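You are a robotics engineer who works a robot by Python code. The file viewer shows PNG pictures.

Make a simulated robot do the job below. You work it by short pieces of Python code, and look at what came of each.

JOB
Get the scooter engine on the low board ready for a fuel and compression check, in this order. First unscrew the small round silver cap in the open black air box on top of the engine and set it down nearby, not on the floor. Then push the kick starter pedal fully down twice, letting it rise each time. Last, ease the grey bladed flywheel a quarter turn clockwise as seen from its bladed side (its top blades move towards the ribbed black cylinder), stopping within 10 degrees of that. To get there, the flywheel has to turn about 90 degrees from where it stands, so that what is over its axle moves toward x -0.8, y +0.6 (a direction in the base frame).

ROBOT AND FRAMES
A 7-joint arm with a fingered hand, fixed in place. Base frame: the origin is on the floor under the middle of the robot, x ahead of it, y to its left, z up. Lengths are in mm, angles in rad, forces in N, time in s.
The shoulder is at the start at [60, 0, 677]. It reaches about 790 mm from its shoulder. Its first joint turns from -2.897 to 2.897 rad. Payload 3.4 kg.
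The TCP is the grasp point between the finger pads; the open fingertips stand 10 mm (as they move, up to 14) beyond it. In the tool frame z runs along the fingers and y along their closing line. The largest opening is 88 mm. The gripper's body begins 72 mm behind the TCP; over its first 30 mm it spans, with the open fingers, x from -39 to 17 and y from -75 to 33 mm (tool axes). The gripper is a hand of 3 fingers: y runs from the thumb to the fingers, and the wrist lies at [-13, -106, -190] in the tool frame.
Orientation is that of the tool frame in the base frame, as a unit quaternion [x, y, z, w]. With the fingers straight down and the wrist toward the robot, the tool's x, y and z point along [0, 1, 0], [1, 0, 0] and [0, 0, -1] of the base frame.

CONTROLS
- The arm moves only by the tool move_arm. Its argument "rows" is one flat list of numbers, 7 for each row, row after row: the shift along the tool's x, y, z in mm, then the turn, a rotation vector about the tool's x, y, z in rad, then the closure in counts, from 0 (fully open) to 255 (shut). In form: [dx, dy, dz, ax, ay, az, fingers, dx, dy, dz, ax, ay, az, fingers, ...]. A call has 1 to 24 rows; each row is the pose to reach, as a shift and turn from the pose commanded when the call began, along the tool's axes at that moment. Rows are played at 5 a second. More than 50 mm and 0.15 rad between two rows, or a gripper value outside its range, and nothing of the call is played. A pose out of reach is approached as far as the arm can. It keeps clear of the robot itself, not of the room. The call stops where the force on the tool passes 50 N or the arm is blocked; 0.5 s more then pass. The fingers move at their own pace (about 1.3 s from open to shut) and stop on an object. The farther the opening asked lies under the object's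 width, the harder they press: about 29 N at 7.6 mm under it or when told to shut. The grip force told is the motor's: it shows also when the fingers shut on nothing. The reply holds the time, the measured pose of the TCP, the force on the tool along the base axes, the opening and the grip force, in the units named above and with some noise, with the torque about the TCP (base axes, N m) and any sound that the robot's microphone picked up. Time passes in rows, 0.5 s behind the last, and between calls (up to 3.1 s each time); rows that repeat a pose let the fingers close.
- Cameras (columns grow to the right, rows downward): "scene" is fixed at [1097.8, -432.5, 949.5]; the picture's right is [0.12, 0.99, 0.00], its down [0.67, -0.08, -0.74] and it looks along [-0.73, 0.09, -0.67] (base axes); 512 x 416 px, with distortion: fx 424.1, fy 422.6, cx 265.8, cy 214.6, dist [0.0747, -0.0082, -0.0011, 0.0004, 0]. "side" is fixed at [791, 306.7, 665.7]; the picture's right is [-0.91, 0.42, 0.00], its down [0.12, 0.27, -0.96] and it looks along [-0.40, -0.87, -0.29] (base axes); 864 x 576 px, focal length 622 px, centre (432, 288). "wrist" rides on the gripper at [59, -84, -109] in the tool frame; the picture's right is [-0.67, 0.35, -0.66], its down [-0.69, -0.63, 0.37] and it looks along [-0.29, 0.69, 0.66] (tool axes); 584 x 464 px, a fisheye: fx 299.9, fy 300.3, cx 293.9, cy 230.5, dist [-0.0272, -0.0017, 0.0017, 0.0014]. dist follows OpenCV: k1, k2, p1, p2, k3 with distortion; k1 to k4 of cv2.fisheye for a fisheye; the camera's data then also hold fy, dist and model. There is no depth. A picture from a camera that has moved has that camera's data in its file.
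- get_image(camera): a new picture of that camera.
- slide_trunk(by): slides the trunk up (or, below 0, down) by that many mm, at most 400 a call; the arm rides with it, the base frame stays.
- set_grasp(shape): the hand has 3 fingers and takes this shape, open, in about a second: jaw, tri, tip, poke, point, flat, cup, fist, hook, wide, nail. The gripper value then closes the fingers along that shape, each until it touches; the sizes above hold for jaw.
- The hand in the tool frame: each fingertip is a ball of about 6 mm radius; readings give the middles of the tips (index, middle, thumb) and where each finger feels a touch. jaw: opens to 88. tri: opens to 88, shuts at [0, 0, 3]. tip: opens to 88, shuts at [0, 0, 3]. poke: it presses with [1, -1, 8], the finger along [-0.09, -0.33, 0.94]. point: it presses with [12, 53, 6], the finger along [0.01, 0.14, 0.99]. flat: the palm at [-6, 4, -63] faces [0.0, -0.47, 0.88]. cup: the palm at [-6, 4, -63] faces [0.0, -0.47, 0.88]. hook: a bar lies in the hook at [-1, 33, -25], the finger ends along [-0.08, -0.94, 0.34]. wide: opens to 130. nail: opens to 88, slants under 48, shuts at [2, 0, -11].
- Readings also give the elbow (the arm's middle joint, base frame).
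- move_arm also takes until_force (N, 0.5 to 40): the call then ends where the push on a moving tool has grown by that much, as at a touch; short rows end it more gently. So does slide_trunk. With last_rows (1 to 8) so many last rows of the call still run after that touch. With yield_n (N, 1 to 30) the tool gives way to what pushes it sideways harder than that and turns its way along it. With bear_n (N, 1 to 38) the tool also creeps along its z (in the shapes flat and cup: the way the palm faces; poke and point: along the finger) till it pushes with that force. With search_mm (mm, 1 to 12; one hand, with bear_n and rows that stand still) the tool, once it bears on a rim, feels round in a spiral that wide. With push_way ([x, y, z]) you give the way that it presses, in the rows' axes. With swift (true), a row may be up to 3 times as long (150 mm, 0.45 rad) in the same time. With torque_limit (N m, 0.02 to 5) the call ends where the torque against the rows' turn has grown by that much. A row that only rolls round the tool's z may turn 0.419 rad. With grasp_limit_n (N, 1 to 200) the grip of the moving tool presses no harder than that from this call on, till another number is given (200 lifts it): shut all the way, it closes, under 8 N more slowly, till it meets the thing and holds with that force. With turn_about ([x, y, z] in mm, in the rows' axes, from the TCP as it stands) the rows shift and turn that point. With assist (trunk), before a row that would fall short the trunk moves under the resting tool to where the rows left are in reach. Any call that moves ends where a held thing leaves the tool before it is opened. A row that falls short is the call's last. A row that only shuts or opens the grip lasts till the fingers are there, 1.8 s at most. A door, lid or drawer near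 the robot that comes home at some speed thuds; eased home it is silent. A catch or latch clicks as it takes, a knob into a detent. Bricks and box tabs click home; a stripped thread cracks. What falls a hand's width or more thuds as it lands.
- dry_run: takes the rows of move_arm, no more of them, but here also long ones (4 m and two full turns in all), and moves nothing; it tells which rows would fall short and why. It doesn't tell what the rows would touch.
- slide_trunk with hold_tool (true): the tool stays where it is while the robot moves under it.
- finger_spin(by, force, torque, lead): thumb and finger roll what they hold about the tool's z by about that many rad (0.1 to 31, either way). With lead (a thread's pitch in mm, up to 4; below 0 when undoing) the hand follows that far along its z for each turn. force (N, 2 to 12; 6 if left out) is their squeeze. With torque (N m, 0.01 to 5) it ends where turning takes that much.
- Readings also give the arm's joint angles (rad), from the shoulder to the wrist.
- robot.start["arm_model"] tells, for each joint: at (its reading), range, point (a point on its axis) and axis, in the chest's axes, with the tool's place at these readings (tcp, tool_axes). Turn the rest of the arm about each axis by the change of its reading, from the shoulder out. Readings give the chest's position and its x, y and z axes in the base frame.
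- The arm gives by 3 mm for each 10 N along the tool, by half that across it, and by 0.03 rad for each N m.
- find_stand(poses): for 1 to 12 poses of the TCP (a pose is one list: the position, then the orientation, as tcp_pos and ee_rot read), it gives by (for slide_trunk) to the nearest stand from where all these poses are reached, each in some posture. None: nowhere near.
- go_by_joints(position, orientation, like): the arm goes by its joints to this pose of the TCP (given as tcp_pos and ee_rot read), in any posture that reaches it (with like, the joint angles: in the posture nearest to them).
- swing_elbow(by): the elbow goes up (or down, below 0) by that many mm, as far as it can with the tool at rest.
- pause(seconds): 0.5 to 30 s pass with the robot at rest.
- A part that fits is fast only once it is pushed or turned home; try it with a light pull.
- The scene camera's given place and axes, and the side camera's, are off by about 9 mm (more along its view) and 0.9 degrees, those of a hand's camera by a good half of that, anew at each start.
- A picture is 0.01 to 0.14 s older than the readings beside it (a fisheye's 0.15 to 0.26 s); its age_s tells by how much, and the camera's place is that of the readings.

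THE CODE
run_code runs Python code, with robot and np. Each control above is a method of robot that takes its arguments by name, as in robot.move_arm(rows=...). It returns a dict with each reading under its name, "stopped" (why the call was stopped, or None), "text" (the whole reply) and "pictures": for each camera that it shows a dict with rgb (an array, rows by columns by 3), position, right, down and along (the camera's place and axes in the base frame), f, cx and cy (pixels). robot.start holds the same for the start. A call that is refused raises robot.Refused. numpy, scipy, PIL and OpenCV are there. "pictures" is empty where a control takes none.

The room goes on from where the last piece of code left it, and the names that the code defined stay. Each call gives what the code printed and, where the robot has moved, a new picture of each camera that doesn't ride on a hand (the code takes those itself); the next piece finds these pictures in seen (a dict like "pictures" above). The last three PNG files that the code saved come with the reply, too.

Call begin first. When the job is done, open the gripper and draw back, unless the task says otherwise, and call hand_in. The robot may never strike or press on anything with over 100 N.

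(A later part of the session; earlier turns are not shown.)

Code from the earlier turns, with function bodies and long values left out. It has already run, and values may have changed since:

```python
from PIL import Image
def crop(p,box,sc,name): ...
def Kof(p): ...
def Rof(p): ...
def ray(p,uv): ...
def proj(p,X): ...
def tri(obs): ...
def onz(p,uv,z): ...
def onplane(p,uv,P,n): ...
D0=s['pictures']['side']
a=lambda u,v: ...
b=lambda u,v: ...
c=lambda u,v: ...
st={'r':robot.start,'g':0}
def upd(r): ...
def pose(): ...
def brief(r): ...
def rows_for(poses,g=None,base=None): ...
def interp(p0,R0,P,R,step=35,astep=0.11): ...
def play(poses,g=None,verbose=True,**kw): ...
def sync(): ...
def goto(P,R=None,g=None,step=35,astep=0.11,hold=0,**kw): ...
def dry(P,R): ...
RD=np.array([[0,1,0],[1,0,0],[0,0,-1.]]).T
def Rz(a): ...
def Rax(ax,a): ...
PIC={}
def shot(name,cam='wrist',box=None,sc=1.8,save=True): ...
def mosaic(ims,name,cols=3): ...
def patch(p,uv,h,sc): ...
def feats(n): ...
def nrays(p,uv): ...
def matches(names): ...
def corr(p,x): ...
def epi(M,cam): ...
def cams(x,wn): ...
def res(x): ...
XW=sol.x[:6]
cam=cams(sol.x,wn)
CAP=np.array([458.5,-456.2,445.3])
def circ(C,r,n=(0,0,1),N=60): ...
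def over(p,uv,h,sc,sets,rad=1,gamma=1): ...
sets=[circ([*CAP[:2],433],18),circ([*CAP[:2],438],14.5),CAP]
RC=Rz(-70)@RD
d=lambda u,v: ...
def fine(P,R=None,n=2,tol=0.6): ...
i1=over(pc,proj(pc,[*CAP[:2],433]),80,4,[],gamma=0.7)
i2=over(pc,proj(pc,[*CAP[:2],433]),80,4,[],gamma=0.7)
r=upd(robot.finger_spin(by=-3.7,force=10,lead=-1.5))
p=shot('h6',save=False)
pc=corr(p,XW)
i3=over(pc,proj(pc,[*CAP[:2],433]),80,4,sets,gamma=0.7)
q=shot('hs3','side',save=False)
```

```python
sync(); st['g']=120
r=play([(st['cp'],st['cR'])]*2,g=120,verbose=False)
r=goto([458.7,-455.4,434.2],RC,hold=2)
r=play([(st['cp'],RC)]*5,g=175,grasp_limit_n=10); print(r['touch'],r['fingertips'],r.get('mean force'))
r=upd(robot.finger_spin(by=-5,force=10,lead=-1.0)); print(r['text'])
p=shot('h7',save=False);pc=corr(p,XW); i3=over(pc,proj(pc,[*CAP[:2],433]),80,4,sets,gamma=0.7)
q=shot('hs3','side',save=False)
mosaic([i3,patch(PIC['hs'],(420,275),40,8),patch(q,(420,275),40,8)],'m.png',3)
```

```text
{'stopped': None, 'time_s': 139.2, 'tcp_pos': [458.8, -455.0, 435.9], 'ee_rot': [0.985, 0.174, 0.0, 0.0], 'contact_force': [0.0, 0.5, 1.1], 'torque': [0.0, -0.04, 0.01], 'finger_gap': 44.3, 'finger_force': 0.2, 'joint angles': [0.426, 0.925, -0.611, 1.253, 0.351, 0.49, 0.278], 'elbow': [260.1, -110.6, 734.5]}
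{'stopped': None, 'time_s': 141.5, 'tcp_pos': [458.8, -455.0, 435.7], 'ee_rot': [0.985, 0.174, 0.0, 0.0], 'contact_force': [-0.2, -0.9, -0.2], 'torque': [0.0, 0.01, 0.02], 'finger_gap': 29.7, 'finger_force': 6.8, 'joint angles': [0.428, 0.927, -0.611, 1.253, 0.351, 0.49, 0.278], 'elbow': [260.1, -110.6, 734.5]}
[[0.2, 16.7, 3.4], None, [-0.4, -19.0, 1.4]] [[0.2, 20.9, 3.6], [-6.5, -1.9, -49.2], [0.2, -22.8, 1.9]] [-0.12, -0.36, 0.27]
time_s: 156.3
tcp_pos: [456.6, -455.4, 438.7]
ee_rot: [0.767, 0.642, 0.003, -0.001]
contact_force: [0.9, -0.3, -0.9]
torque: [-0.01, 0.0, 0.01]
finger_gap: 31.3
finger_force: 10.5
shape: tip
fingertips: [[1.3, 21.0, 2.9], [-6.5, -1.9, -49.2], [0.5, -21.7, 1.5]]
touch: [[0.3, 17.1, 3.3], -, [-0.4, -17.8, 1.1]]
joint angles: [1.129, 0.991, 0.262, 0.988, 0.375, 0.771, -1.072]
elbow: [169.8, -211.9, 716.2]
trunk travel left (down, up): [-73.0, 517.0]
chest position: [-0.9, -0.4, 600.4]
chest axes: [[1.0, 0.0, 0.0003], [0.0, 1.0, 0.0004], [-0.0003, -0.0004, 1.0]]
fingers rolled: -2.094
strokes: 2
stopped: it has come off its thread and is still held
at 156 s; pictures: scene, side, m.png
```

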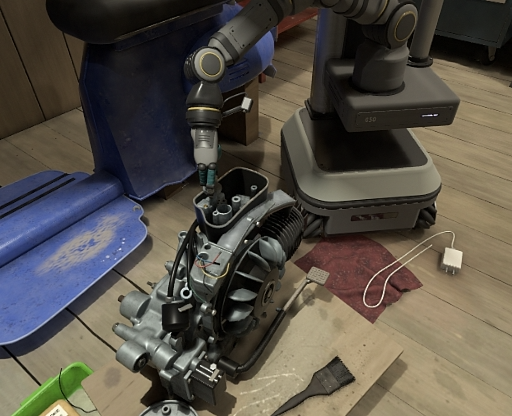

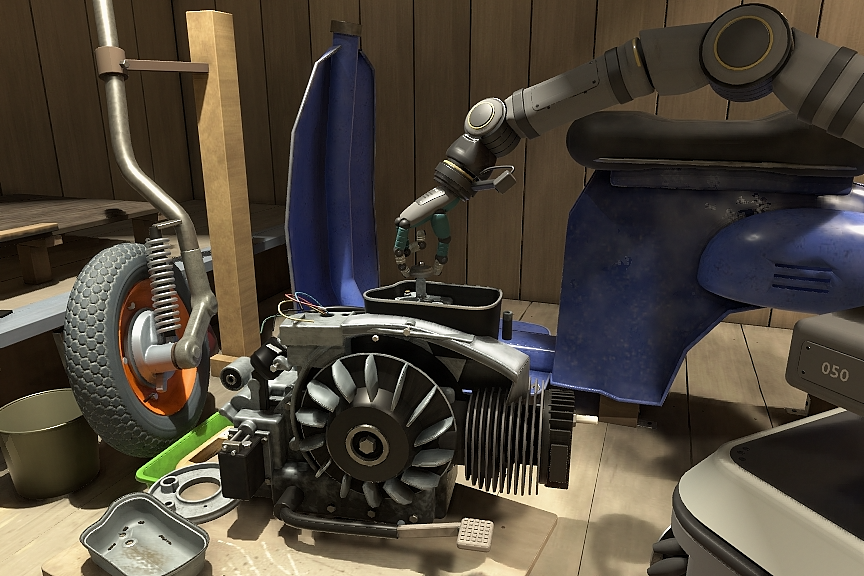

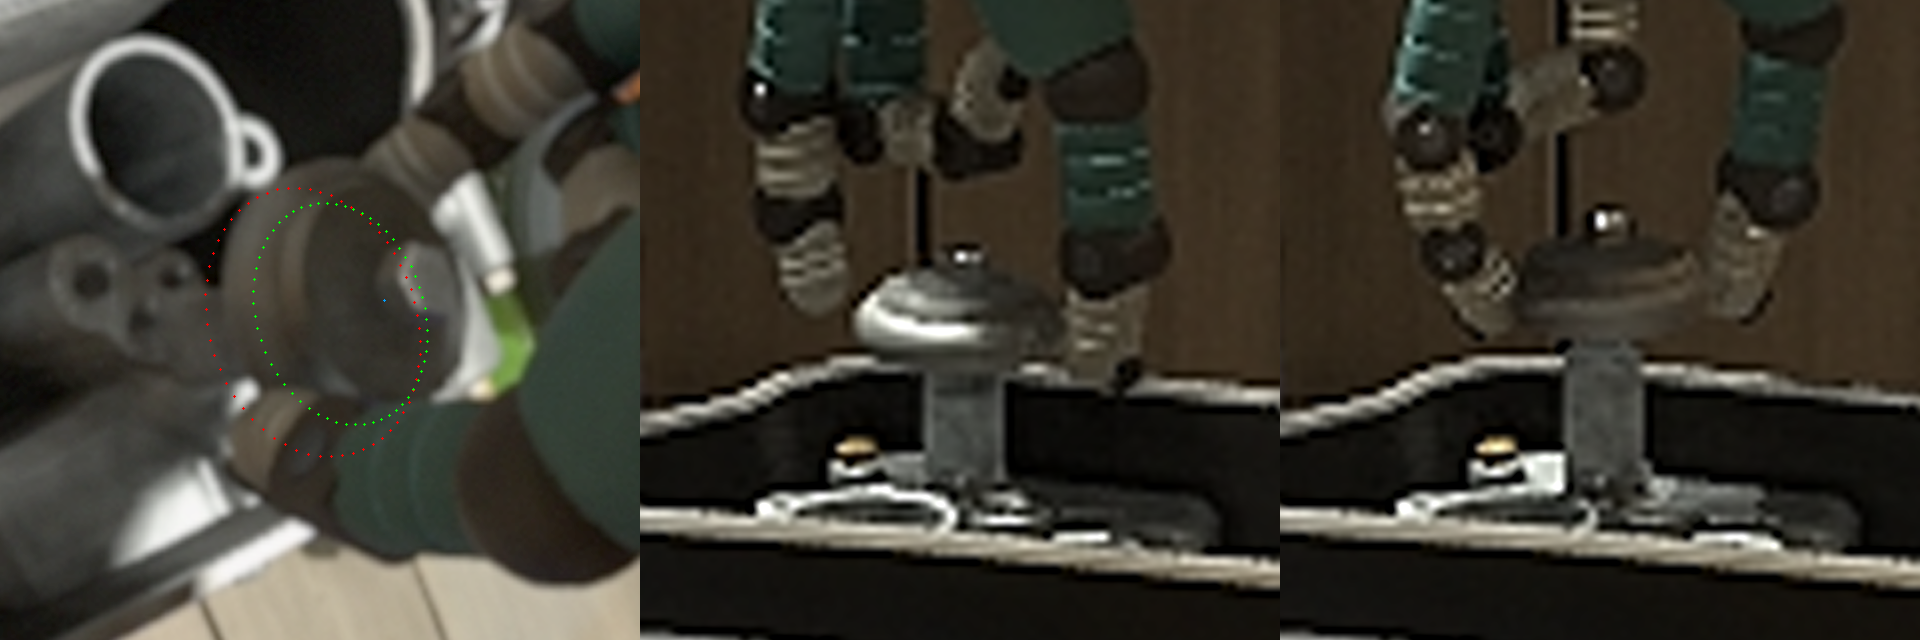

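```python
sync(); P0,R0=pose()
r=goto(P0+[0,0,20],R0,g=255,step=4,hold=1,grasp_limit_n=10); print(r['text'])
p=shot('h8',save=False);pc=corr(p,XW); i3=over(pc,proj(pc,pose()[0]),80,4,[],gamma=0.7)
q=shot('hs3','side',save=False)
mosaic([i3,patch(q,(420,265),40,8)],'m.png',2)
```

```text
{'stopped': None, 'time_s': 157.9, 'tcp_pos': [457.9, -454.2, 460.0], 'ee_rot': [0.767, 0.642, 0.002, -0.001], 'contact_force': [-0.5, -0.2, 0.0], 'torque': [0.02, 0.01, 0.02], 'finger_gap': 31.3, 'finger_force': 9.5, 'joint angles': [1.126, 0.958, 0.255, 0.976, 0.368, 0.81, -1.047], 'elbow': [168.5, -207.6, 722.6]}
time_s: 157.9
tcp_pos: [457.9, -454.2, 460.0]
ee_rot: [0.767, 0.642, 0.002, -0.001]
contact_force: [-0.5, -0.2, 0.0]
torque: [0.02, 0.01, 0.02]
finger_gap: 31.3
finger_force: 9.5
shape: tip
fingertips: [[1.3, 21.0, 2.9], [-6.5, -1.9, -49.2], [0.5, -21.7, 1.5]]
touch: [[1.2, 18.2, 3.8], -, [-0.5, -17.9, 2.3]]
joint angles: [1.126, 0.958, 0.255, 0.976, 0.368, 0.81, -1.047]
elbow: [168.5, -207.6, 722.6]
joints allow a turn about the tool's z of: [1.92, -0.349]
trunk travel left (down, up): [-73.0, 517.0]
chest position: [-0.9, -0.4, 600.4]
chest axes: [[1.0, 0.0, 0.0003], [0.0, 1.0, 0.0004], [-0.0003, -0.0004, 1.0]]
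at 158 s; pictures: scene, side, m.png
```

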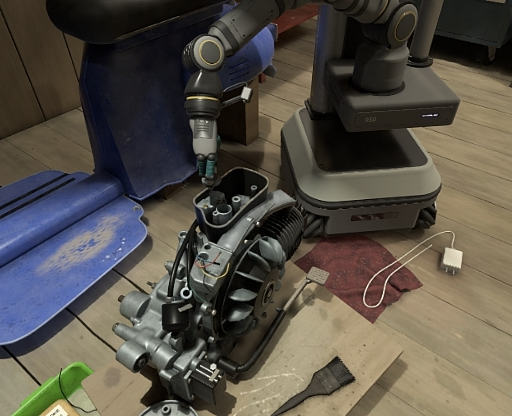

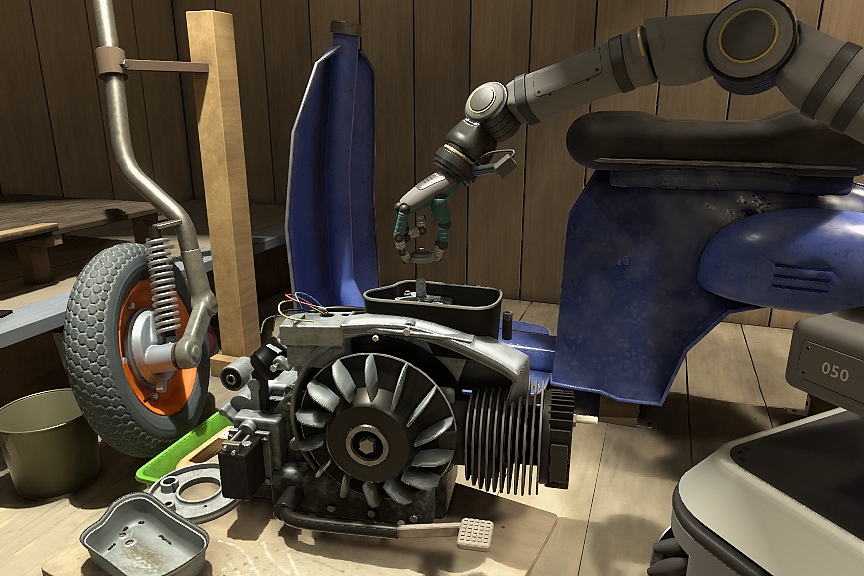

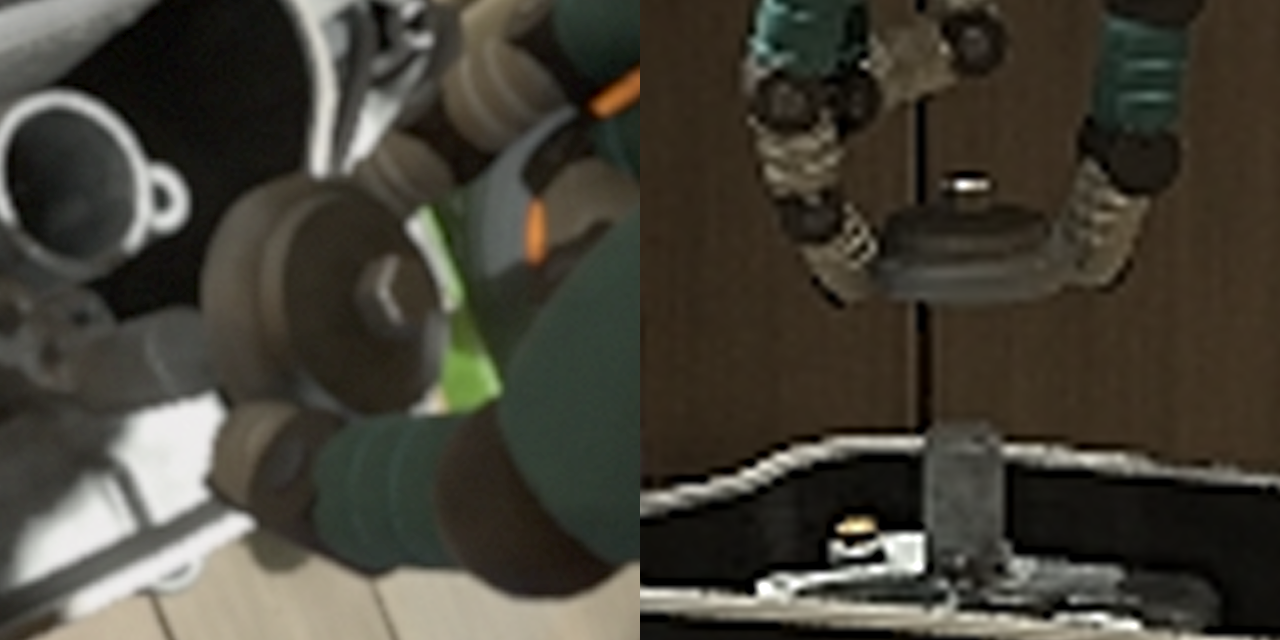

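```python
RP=Rz(-25)@RD
r=goto([458,-454,495],R0,step=12)
r=goto([590,-215,480],RP,step=20,hold=2); 
shot('b0',save=False)
r=upd(robot.slide_trunk(by=-65)); brief(r); sync()
r=goto([610,-200,300],RP,step=20,hold=2); print(r['text'])
shot('b1')
dry([610,-200,95],RP)
```

```text
{'stopped': None, 'time_s': 159.3, 'tcp_pos': [458.9, -452.5, 496.0], 'ee_rot': [0.767, 0.642, 0.003, -0.001], 'contact_force': [-0.3, 0.9, -0.6], 'torque': [-0.02, -0.02, 0.01], 'finger_gap': 31.3, 'finger_force': 9.7, 'joint angles': [1.11, 0.915, 0.241, 0.93, 0.356, 0.885, -0.995], 'elbow': [169.3, -198.2, 734.3]}
{'stopped': None, 'time_s': 162.8, 'tcp_pos': [589.7, -214.0, 480.0], 'ee_rot': [0.843, 0.538, -0.001, 0.003], 'contact_force': [0.5, -0.4, 0.7], 'torque': [0.01, -0.05, 0.01], 'finger_gap': 31.3, 'finger_force': 9.9, 'joint angles': [0.288, 0.616, -0.152, 1.471, 0.129, 0.412, -0.051], 'elbow': [232.3, -56.5, 790.8]}
{'stopped': None, 'time_s': 164.1, 'tcp_pos': [589.9, -213.7, 416.6], 'ee_rot': [0.842, 0.539, -0.001, 0.003], 'contact_force': [0.4, -0.3, 0.1], 'torque': [0.01, 0.0, -0.02], 'finger_gap': 31.3, 'finger_force': 9.6, 'joint angles': [0.293, 0.616, -0.143, 1.471, 0.119, 0.412, -0.044], 'elbow': [229.3, -55.8, 727.4]}
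{'stopped': None, 'time_s': 166.0, 'tcp_pos': [609.9, -199.2, 299.3], 'ee_rot': [0.843, 0.538, 0.001, 0.0], 'contact_force': [-0.4, -0.3, -0.9], 'torque': [-0.04, -0.01, 0.01], 'finger_gap': 31.3, 'finger_force': 9.9, 'joint angles': [0.271, 0.901, -0.124, 1.407, 0.141, 0.197, -0.01], 'elbow': [276.2, -68.0, 670.5]}
time_s: 166.0
tcp_pos: [609.9, -199.2, 299.3]
ee_rot: [0.843, 0.538, 0.001, 0.0]
contact_force: [-0.4, -0.3, -0.9]
mean force: [0.2, -0.07, -0.61]
torque: [-0.04, -0.01, 0.01]
finger_gap: 31.3
finger_force: 9.9
shape: tip
fingertips: [[1.3, 21.0, 2.9], [-6.5, -1.9, -49.2], [0.8, -21.1, 1.6]]
touch: [[0.7, 17.7, 3.2], -, [1.5, -17.6, 2.1]]
joint angles: [0.271, 0.901, -0.124, 1.407, 0.141, 0.197, -0.01]
elbow: [276.2, -68.0, 670.5]
joints allow a turn about the tool's z of: [1.222, -1.222]
trunk travel left (down, up): [-8.0, 582.0]
chest position: [0.5, -0.1, 533.6]
chest axes: [[1.0, 0.0, -0.0001], [0.0, 1.0, -0.0002], [0.0001, 0.0002, 1.0]]
every row is in reach
fingertips at the last pose, as now bent (base frame): [[629.0, -208.0, 91.0], [605.0, -205.0, 143.0], [590.0, -189.0, 92.0]]
at 166 s; pictures: scene, side, b1.png
```

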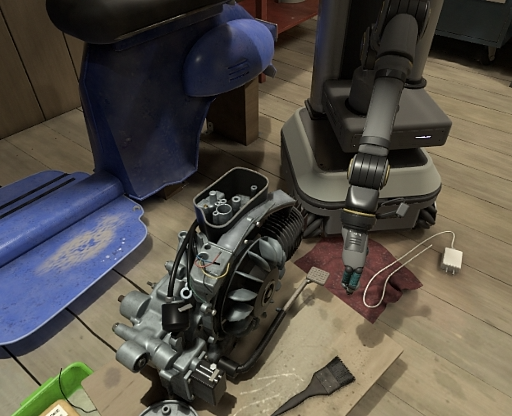

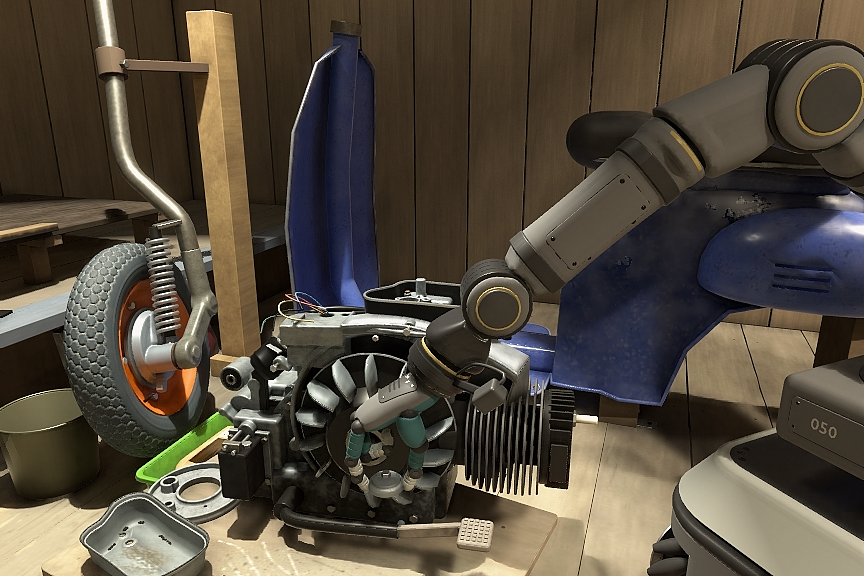

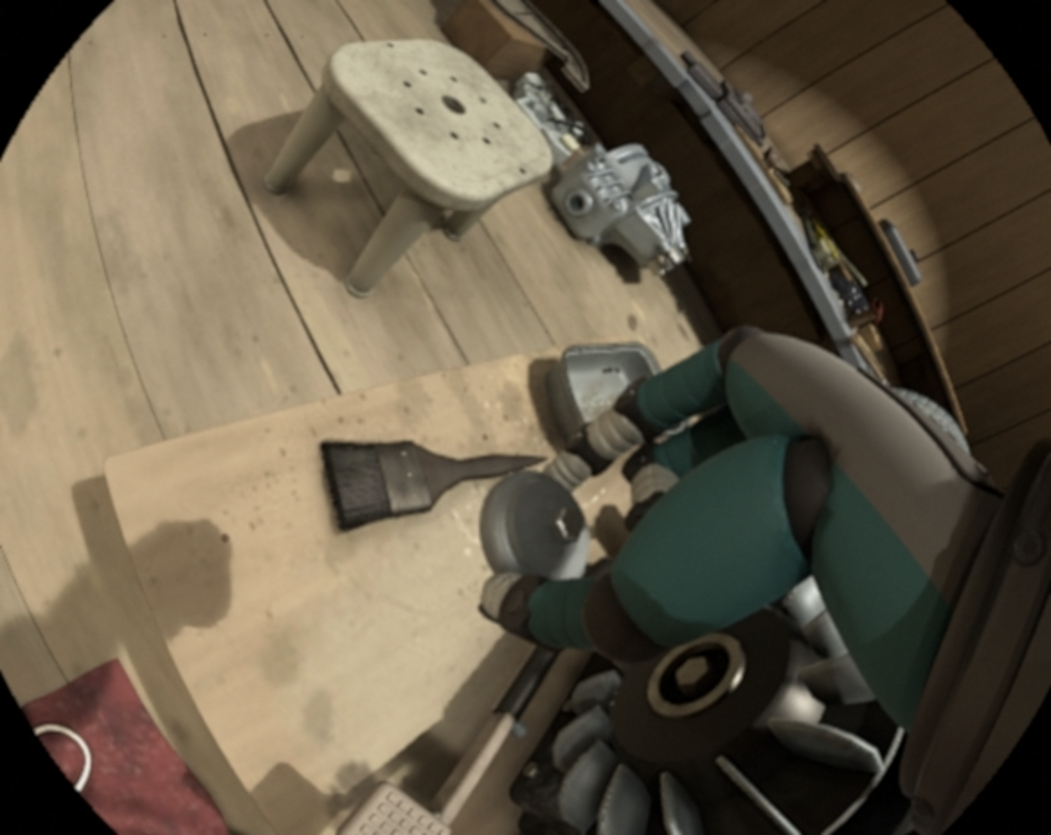

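```python
B1=corr(PIC['b1'],XW);B0=corr(PIC['b0'],XW)
print('corner',tri([(cam['w1'],d(164,247)),(cam['w2'],d(117,239)),(B1,d(105,458))]))
print('brush c1',tri([(cam['w1'],d(262,285)),(cam['w2'],d(217,278)),(B1,d(321,443))]))
print('brush c2',tri([(cam['w1'],d(247,318)),(cam['w2'],d(198,314)),(B1,d(340,529))]))
print('rag',tri([(cam['w1'],d(113,342)),(cam['w2'],d(63,341)),(B1,d(116,659))]))
print('hub',tri([(B1,d(692,672)),(D0,b(450,555))]))
for z in (70,90):
    print(z,[onz(B1,d(*u),z) for u in [(105,458),(250,810),(340,529),(545,459),(270,640)]])
crop(PIC['b0'],(0,0,584,464),1.8,'b0.png')
im=np.asarray(PIC['b1']['rgb']).astype(np.uint8).copy()
Image.fromarray(over(B1,(292,292),292,1.8,[circ([610,-200,85],19),circ([620,-160,85],19)])).save('m.png')
```

```text
corner (array([653.67, -54.75,  73.76]), array([1.37, 0.52, 0.93]))
brush c1 (array([ 713.58, -190.06,   89.98]), array([2.  , 0.49, 2.18]))
brush c2 (array([ 660.21, -213.76,   93.59]), array([2.1 , 0.62, 2.14]))
rag (array([539.37, -89.79,   2.99]), array([0.79, 1.25, 1.12]))
hub (array([ 578.79, -352.86,  248.11]), array([0.23, 0.23]))
70 [array([655.35, -54.83,  70.  ]), array([ 467.58, -182.38,   70.  ]), array([ 665.28, -220.51,   70.  ]), array([ 781.52, -399.5 ,   70.  ]), array([ 580.84, -185.42,   70.  ])]
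90 [array([649.95, -57.87,  90.  ]), array([ 473.29, -177.88,   90.  ]), array([ 659.3 , -213.75,   90.  ]), array([ 768.67, -382.15,   90.  ]), array([ 579.85, -180.73,   90.  ])]
at 166 s; pictures: b0.png, m.png
```

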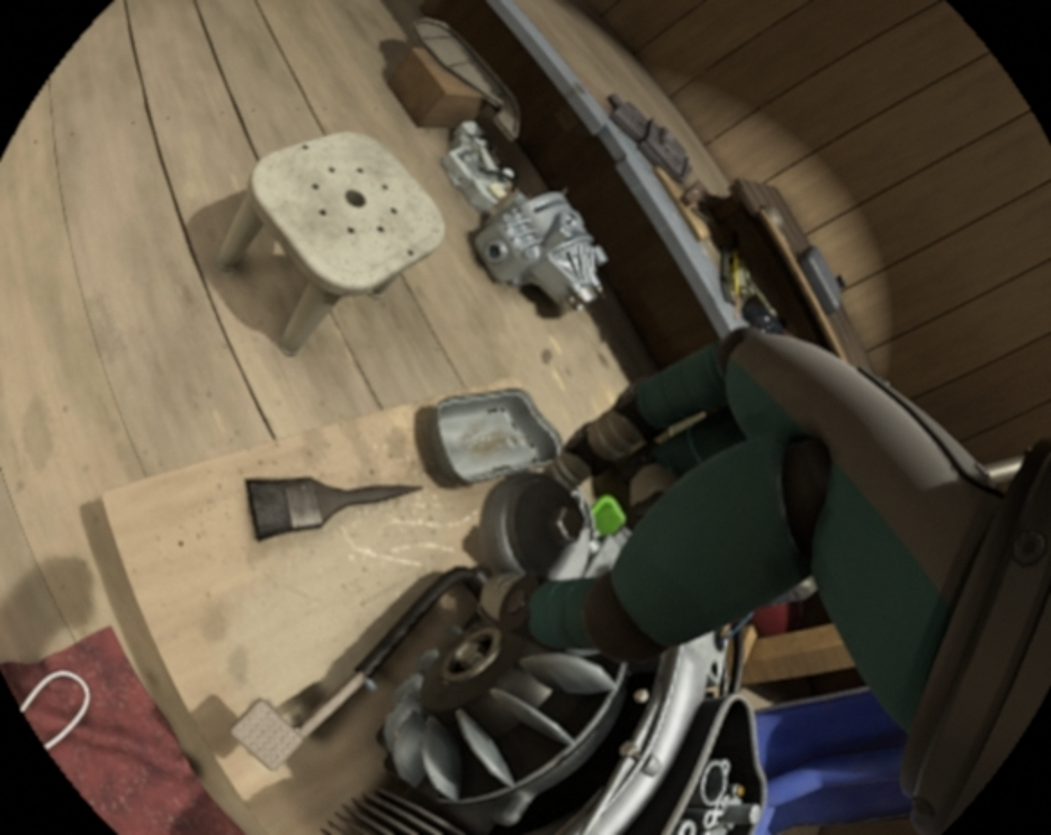

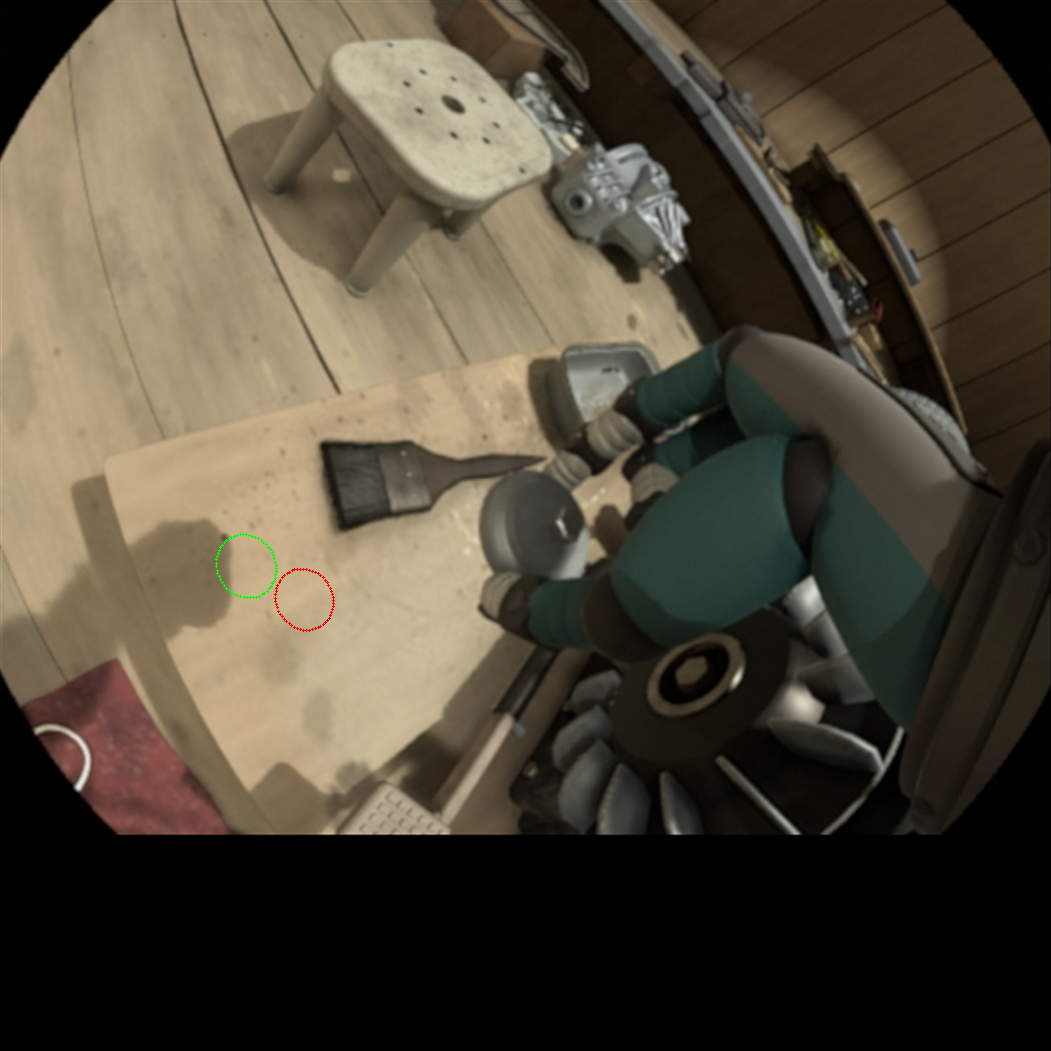

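```python
RP=Rz(-35)@RD
r=goto([603,-198,210],RP,step=20,hold=2); shot('b2',save=False)
r=goto([603,-198,110],RP,step=15,hold=2,until_force=5); print(r['text']); shot('b3')
```

```text
{'stopped': None, 'time_s': 167.5, 'tcp_pos': [603.5, -198.0, 209.9], 'ee_rot': [0.886, 0.463, 0.002, -0.004], 'contact_force': [-1.0, -0.9, -0.1], 'torque': [-0.02, 0.0, -0.03], 'finger_gap': 31.3, 'finger_force': 9.5, 'joint angles': [0.106, 1.152, -0.314, 1.328, 0.251, 0.089, 0.216], 'elbow': [307.8, -37.6, 612.3]}
{'stopped': None, 'time_s': 172.1, 'tcp_pos': [603.3, -198.5, 109.4], 'ee_rot': [0.886, 0.463, 0.001, -0.004], 'contact_force': [0.9, 0.1, -0.3], 'torque': [-0.03, -0.06, -0.01], 'finger_gap': 31.3, 'finger_force': 10.3, 'joint angles': [0.122, 1.489, -0.326, 1.059, 0.293, 0.031, 0.267], 'elbow': [319.3, -42.9, 522.5]}
time_s: 172.1
tcp_pos: [603.3, -198.5, 109.4]
ee_rot: [0.886, 0.463, 0.001, -0.004]
contact_force: [0.9, 0.1, -0.3]
mean force: [0.25, 0.15, -0.54]
torque: [-0.03, -0.06, -0.01]
finger_gap: 31.3
finger_force: 10.3
shape: tip
fingertips: [[1.3, 21.0, 2.9], [-6.5, -1.9, -49.2], [0.8, -21.1, 1.6]]
touch: [[0.8, 18.1, 3.5], -, [1.4, -18.4, 2.2]]
joint angles: [0.122, 1.489, -0.326, 1.059, 0.293, 0.031, 0.267]
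elbow: [319.3, -42.9, 522.5]
joints allow a turn about the tool's z of: [0.698, -1.047]
trunk travel left (down, up): [-8.0, 582.0]
chest position: [0.6, -0.1, 533.6]
chest axes: [[1.0, 0.0, -0.0001], [0.0, 1.0, -0.0002], [0.0001, 0.0002, 1.0]]
at 172 s; pictures: scene, side, b3.png
```

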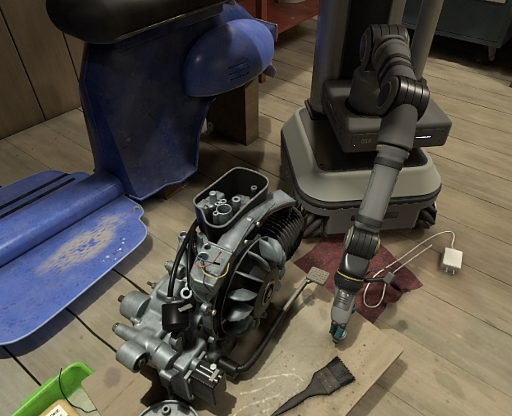

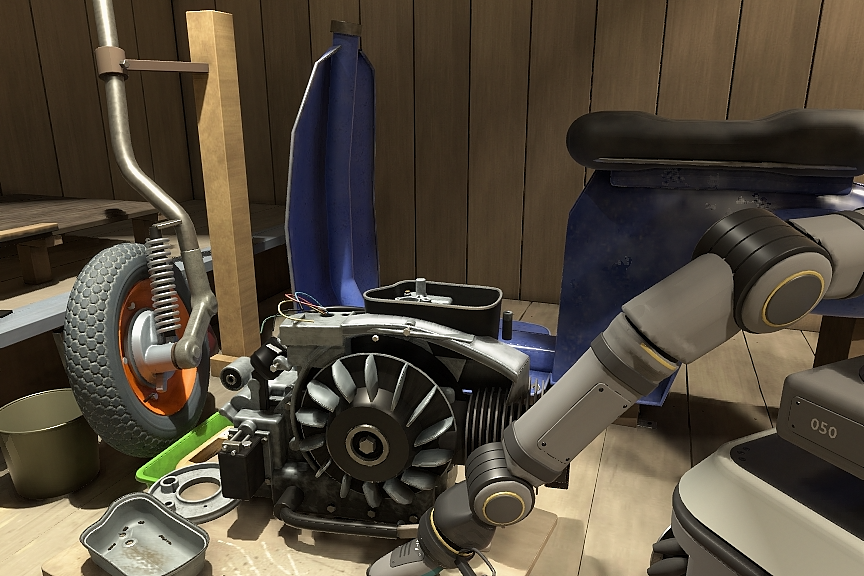

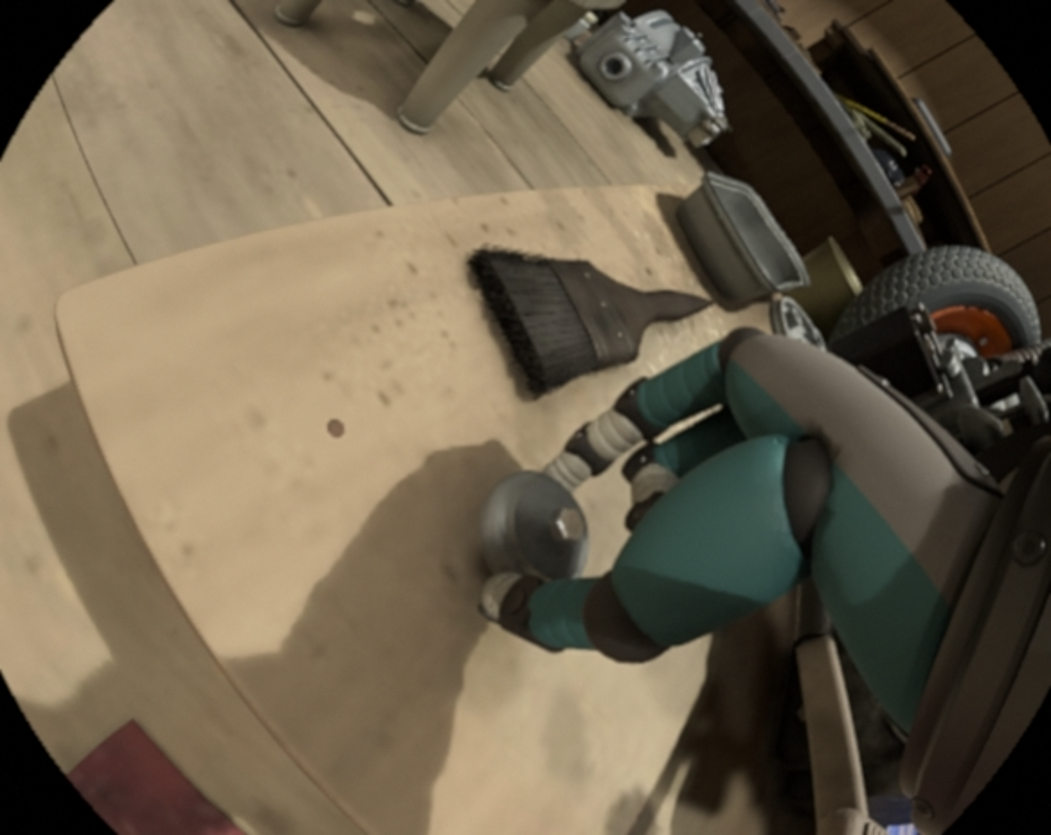

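```python
B3=corr(PIC['b3'],XW)
X,e=tri([(B3,d(336,428)),(B1,d(225,538)),(B0,d(181,543))]); print('board dot',X,e)
r=goto([603,-198,X[2]+16],RP,step=4,until_force=3)
if not r['stopped']:
    r=goto([603,-198,X[2]+2],RP,step=1,until_force=2.5)
r=upd(robot.pause(seconds=0.6)); print(r['text']); shot('b4')
```

```text
board dot [ 630.22 -142.91   95.11] [1.09 0.77 0.76]
{'stopped': None, 'time_s': 172.7, 'tcp_pos': [601.1, -196.8, 109.4], 'ee_rot': [0.886, 0.463, 0.002, -0.002], 'contact_force': [1.0, -0.1, -0.1], 'torque': [0.02, -0.01, 0.02], 'finger_gap': 31.3, 'finger_force': 9.7, 'joint angles': [0.122, 1.484, -0.325, 1.063, 0.291, 0.031, 0.265], 'elbow': [315.5, -43.5, 526.6]}
!! time_s: 176.0
tcp_pos: [603.8, -198.1, 100.3]
ee_rot: [0.886, 0.463, 0.003, -0.002]
contact_force: [-0.1, -0.4, 0.3]
torque: [0.02, -0.05, 0.01]
finger_gap: 31.8
finger_force: 10.0
shape: tip
fingertips: [[1.1, 20.2, 3.0], [-6.5, -1.9, -49.2], [-0.6, -22.8, 2.1]]
touch: [[0.9, 18.6, 4.5], -, [-0.4, -17.9, 2.0]]
joint angles: [0.124, 1.527, -0.335, 1.014, 0.298, 0.037, 0.274]
elbow: [317.2, -41.5, 514.0]
joints allow a turn about the tool's z of: [0.698, -1.047]
trunk travel left (down, up): [-8.0, 582.0]
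chest position: [0.5, -0.1, 533.6]
chest axes: [[1.0, 0.0, 0.0], [0.0, 1.0, -0.0003], [0.0, 0.0003, 1.0]]
stopped in row 14: the force on the tool changed by as much as was asked; the commanded pose now lies on the row's line, as far along as the tool got
time_s: 176.6
tcp_pos: [603.2, -195.5, 99.8]
ee_rot: [0.886, 0.463, 0.002, -0.003]
contact_force: [0.9, -0.1, 1.9]
mean force: [0.02, -0.78, 1.18]
torque: [0.02, 0.03, 0.0]
finger_gap: 31.8
finger_force: 10.3
shape: tip
fingertips: [[1.1, 20.2, 3.0], [-6.5, -1.9, -49.2], [-0.6, -22.8, 2.1]]
touch: [[1.2, 17.5, 4.1], -, [0.2, -17.6, 2.8]]
joint angles: [0.12, 1.524, -0.335, 1.023, 0.298, 0.033, 0.276]
elbow: [321.0, -41.2, 513.2]
trunk travel left (down, up): [-8.0, 582.0]
chest position: [0.5, 0.0, 533.6]
chest axes: [[1.0, 0.0, 0.0], [0.0, 1.0, -0.0003], [0.0, 0.0003, 1.0]]
at 177 s; pictures: scene, side, b4.png
```

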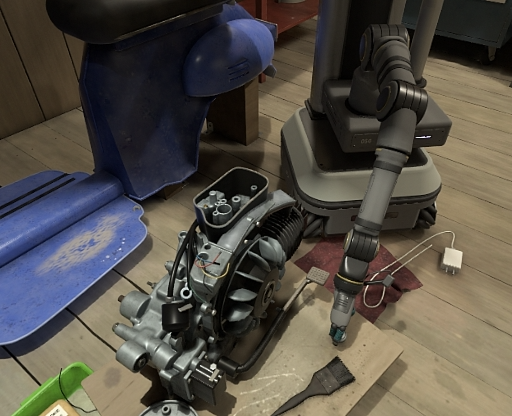

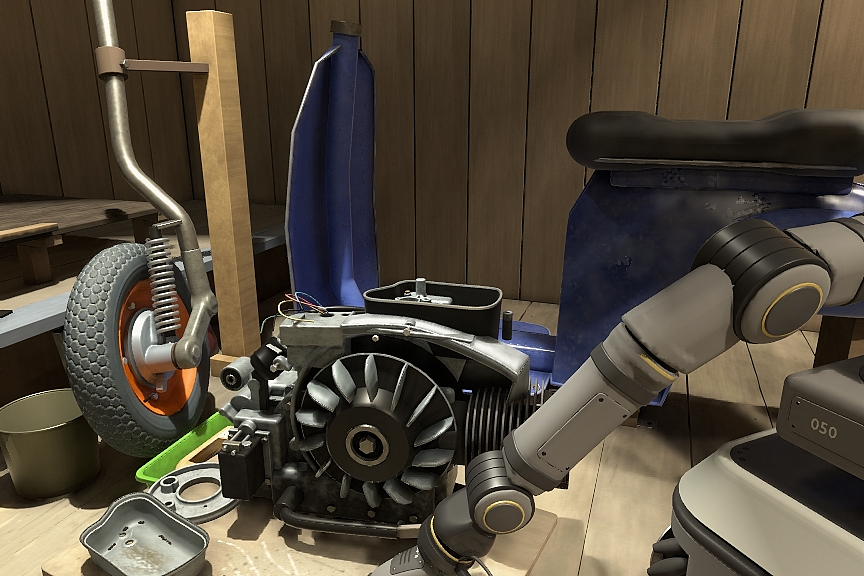

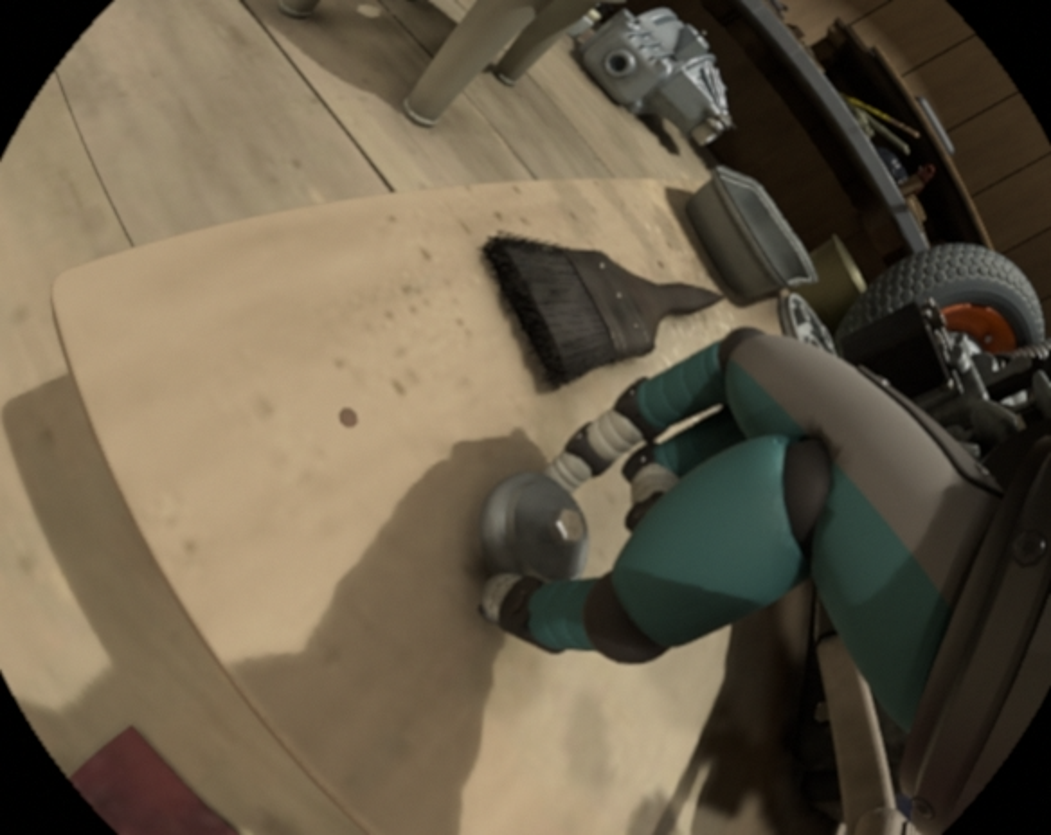

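```python
sync()
r=play([(st['cp'],st['cR'])]*7,g=[150,140,130,120,110,110,110]); print(r['text'])
r=goto([603,-197,140],RP,step=6,hold=1)
shot('b5')
r=goto([590,-197,240],RP,step=20,hold=2)
shot('b6')
```

```text
{'stopped': None, 'time_s': 179.2, 'tcp_pos': [603.2, -195.4, 99.7], 'ee_rot': [0.886, 0.463, 0.002, -0.003], 'contact_force': [0.4, -0.3, 1.0], 'torque': [0.01, -0.03, 0.01], 'finger_gap': 49.6, 'finger_force': 0.0, 'joint angles': [0.12, 1.525, -0.335, 1.023, 0.298, 0.033, 0.276], 'elbow': [321.0, -41.2, 513.2]}
time_s: 179.2
tcp_pos: [603.2, -195.4, 99.7]
ee_rot: [0.886, 0.463, 0.002, -0.003]
contact_force: [0.4, -0.3, 1.0]
mean force: [-0.01, 0.02, 0.83]
torque: [0.01, -0.03, 0.01]
finger_gap: 49.6
finger_force: 0.0
shape: tip
fingertips: [[-0.4, 31.1, 2.8], [-7.4, -2.4, -40.1], [-0.5, -31.1, 3.6]]
touch: [[2.8, 33.5, 9.7], -, -]
joint angles: [0.12, 1.525, -0.335, 1.023, 0.298, 0.033, 0.276]
elbow: [321.0, -41.2, 513.2]
joints allow a turn about the tool's z of: [0.698, -1.047]
trunk travel left (down, up): [-8.0, 582.0]
chest position: [0.5, -0.1, 533.6]
chest axes: [[1.0, 0.0, -0.0001], [0.0, 1.0, -0.0003], [0.0001, 0.0003, 1.0]]
{'stopped': None, 'time_s': 181.3, 'tcp_pos': [601.9, -198.5, 139.5], 'ee_rot': [0.888, 0.459, -0.002, 0.001], 'contact_force': [0.4, 1.0, 0.1], 'torque': [0.01, -0.01, 0.04], 'finger_gap': 49.2, 'finger_force': 0.0, 'joint angles': [0.101, 1.379, -0.337, 1.166, 0.286, 0.037, 0.262], 'elbow': [316.6, -38.0, 551.6]}
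{'stopped': None, 'time_s': 183.1, 'tcp_pos': [591.0, -199.5, 240.7], 'ee_rot': [0.888, 0.459, -0.002, 0.001], 'contact_force': [0.3, -0.4, -0.3], 'torque': [-0.03, 0.01, -0.03], 'finger_gap': 49.2, 'finger_force': 0.0, 'joint angles': [0.082, 1.028, -0.335, 1.457, 0.241, 0.086, 0.211], 'elbow': [299.5, -30.3, 641.3]}
at 183 s; pictures: scene, side, b5.png, b6.png
```

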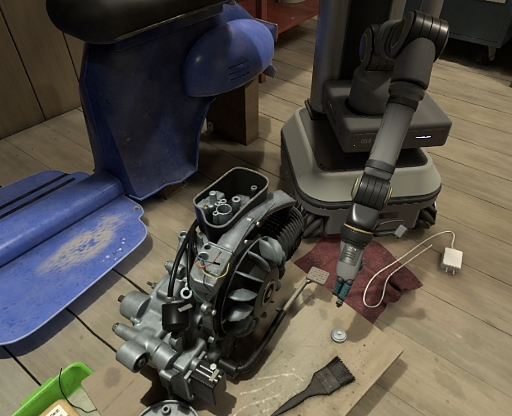

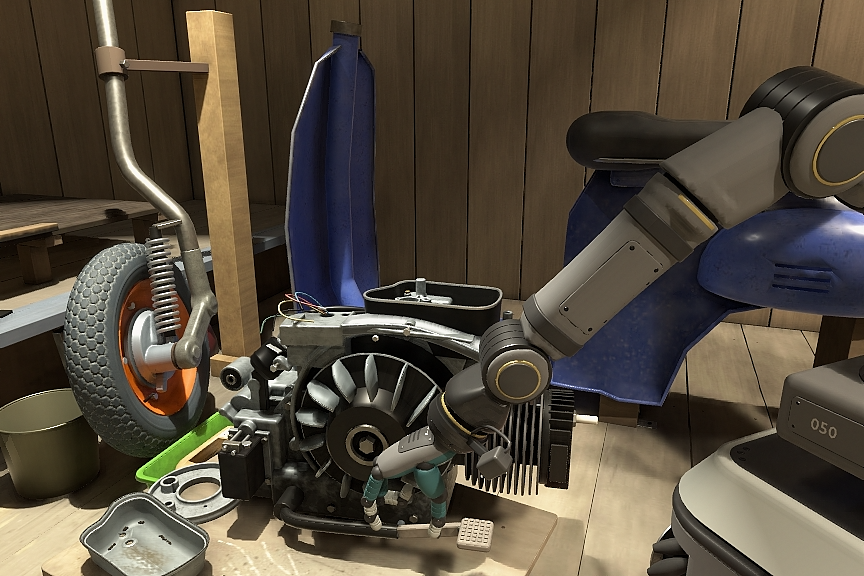

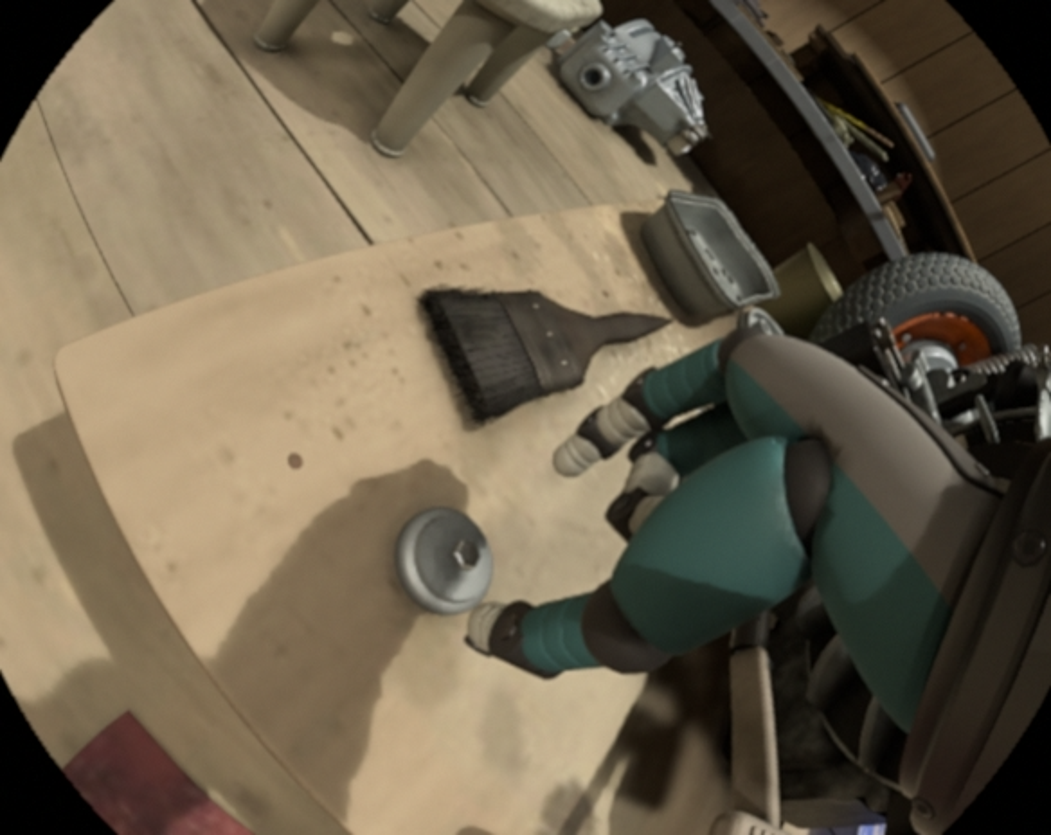

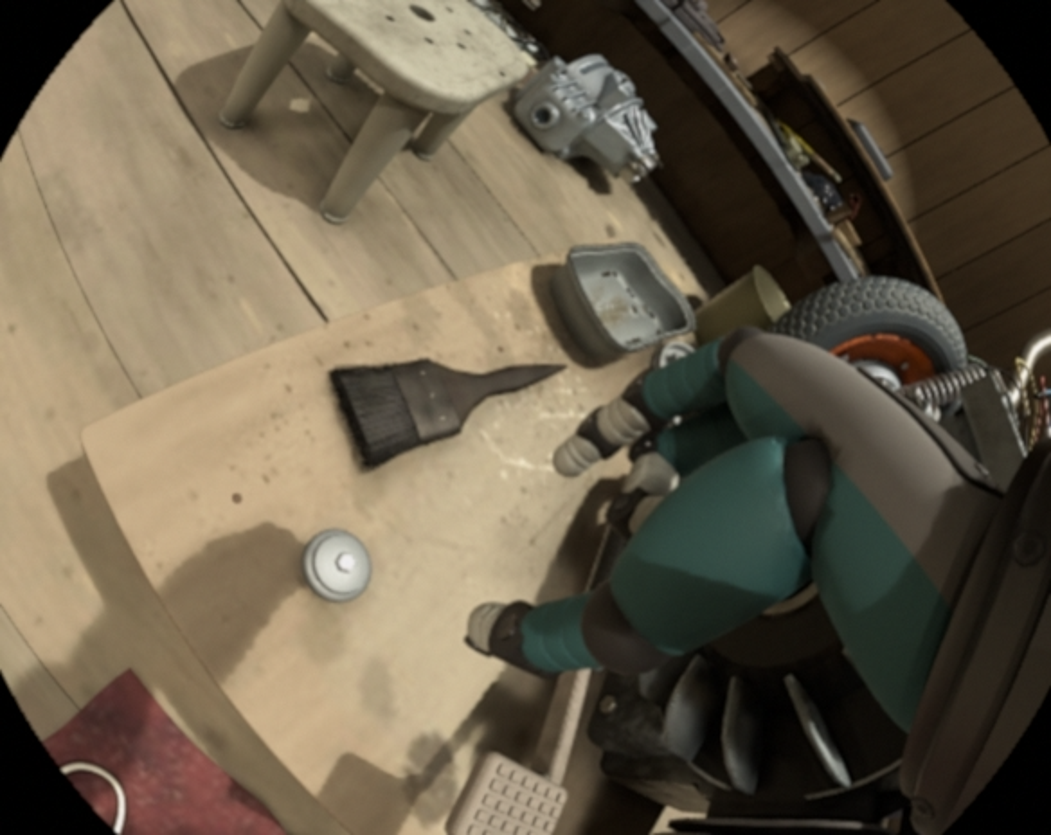

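```python
r=upd(robot.set_grasp(shape='poke')); print(r['text']); st['g']=0
views=[([510,-190,270],Rz(-35)@RD),([560,-200,260],Rz(-70)@RD),([620,-220,250],Rz(-95)@RD),([620,-240,320],Rz(-80)@RD)]
for P,R in views: dry(P,R)
```

```text
time_s: 184.7
tcp_pos: [590.9, -199.4, 240.7]
ee_rot: [0.888, 0.459, -0.002, 0.001]
contact_force: [0.5, 0.5, 0.3]
torque: [-0.03, -0.01, -0.02]
finger_gap: 0.1
finger_force: 0.0
shape: poke
fingertips: [[1.0, 6.3, 4.2], [-8.0, -3.5, -35.1], [9.7, 2.3, -32.9]]
joint angles: [0.082, 1.028, -0.335, 1.457, 0.241, 0.086, 0.211]
elbow: [299.5, -30.3, 641.3]
trunk travel left (down, up): [-8.0, 582.0]
chest position: [0.5, -0.1, 533.6]
chest axes: [[1.0, 0.0, -0.0001], [0.0, 1.0, -0.0003], [0.0001, 0.0003, 1.0]]
every row is in reach
fingertips at the last pose, as now bent (base frame): [[515.0, -193.0, 267.0], [503.0, -196.0, 306.0], [517.0, -185.0, 304.0]]
every row is in reach
fingertips at the last pose, as now bent (base frame): [[563.0, -206.0, 257.0], [552.0, -201.0, 296.0], [569.0, -200.0, 294.0]]
every row is in reach
fingertips at the last pose, as now bent (base frame): [[621.0, -227.0, 247.0], [613.0, -218.0, 286.0], [629.0, -224.0, 284.0]]
every row is in reach
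fingertips at the last pose, as now bent (base frame): [[622.0, -246.0, 317.0], [612.0, -240.0, 356.0], [629.0, -242.0, 354.0]]
at 185 s; pictures: scene, side
```

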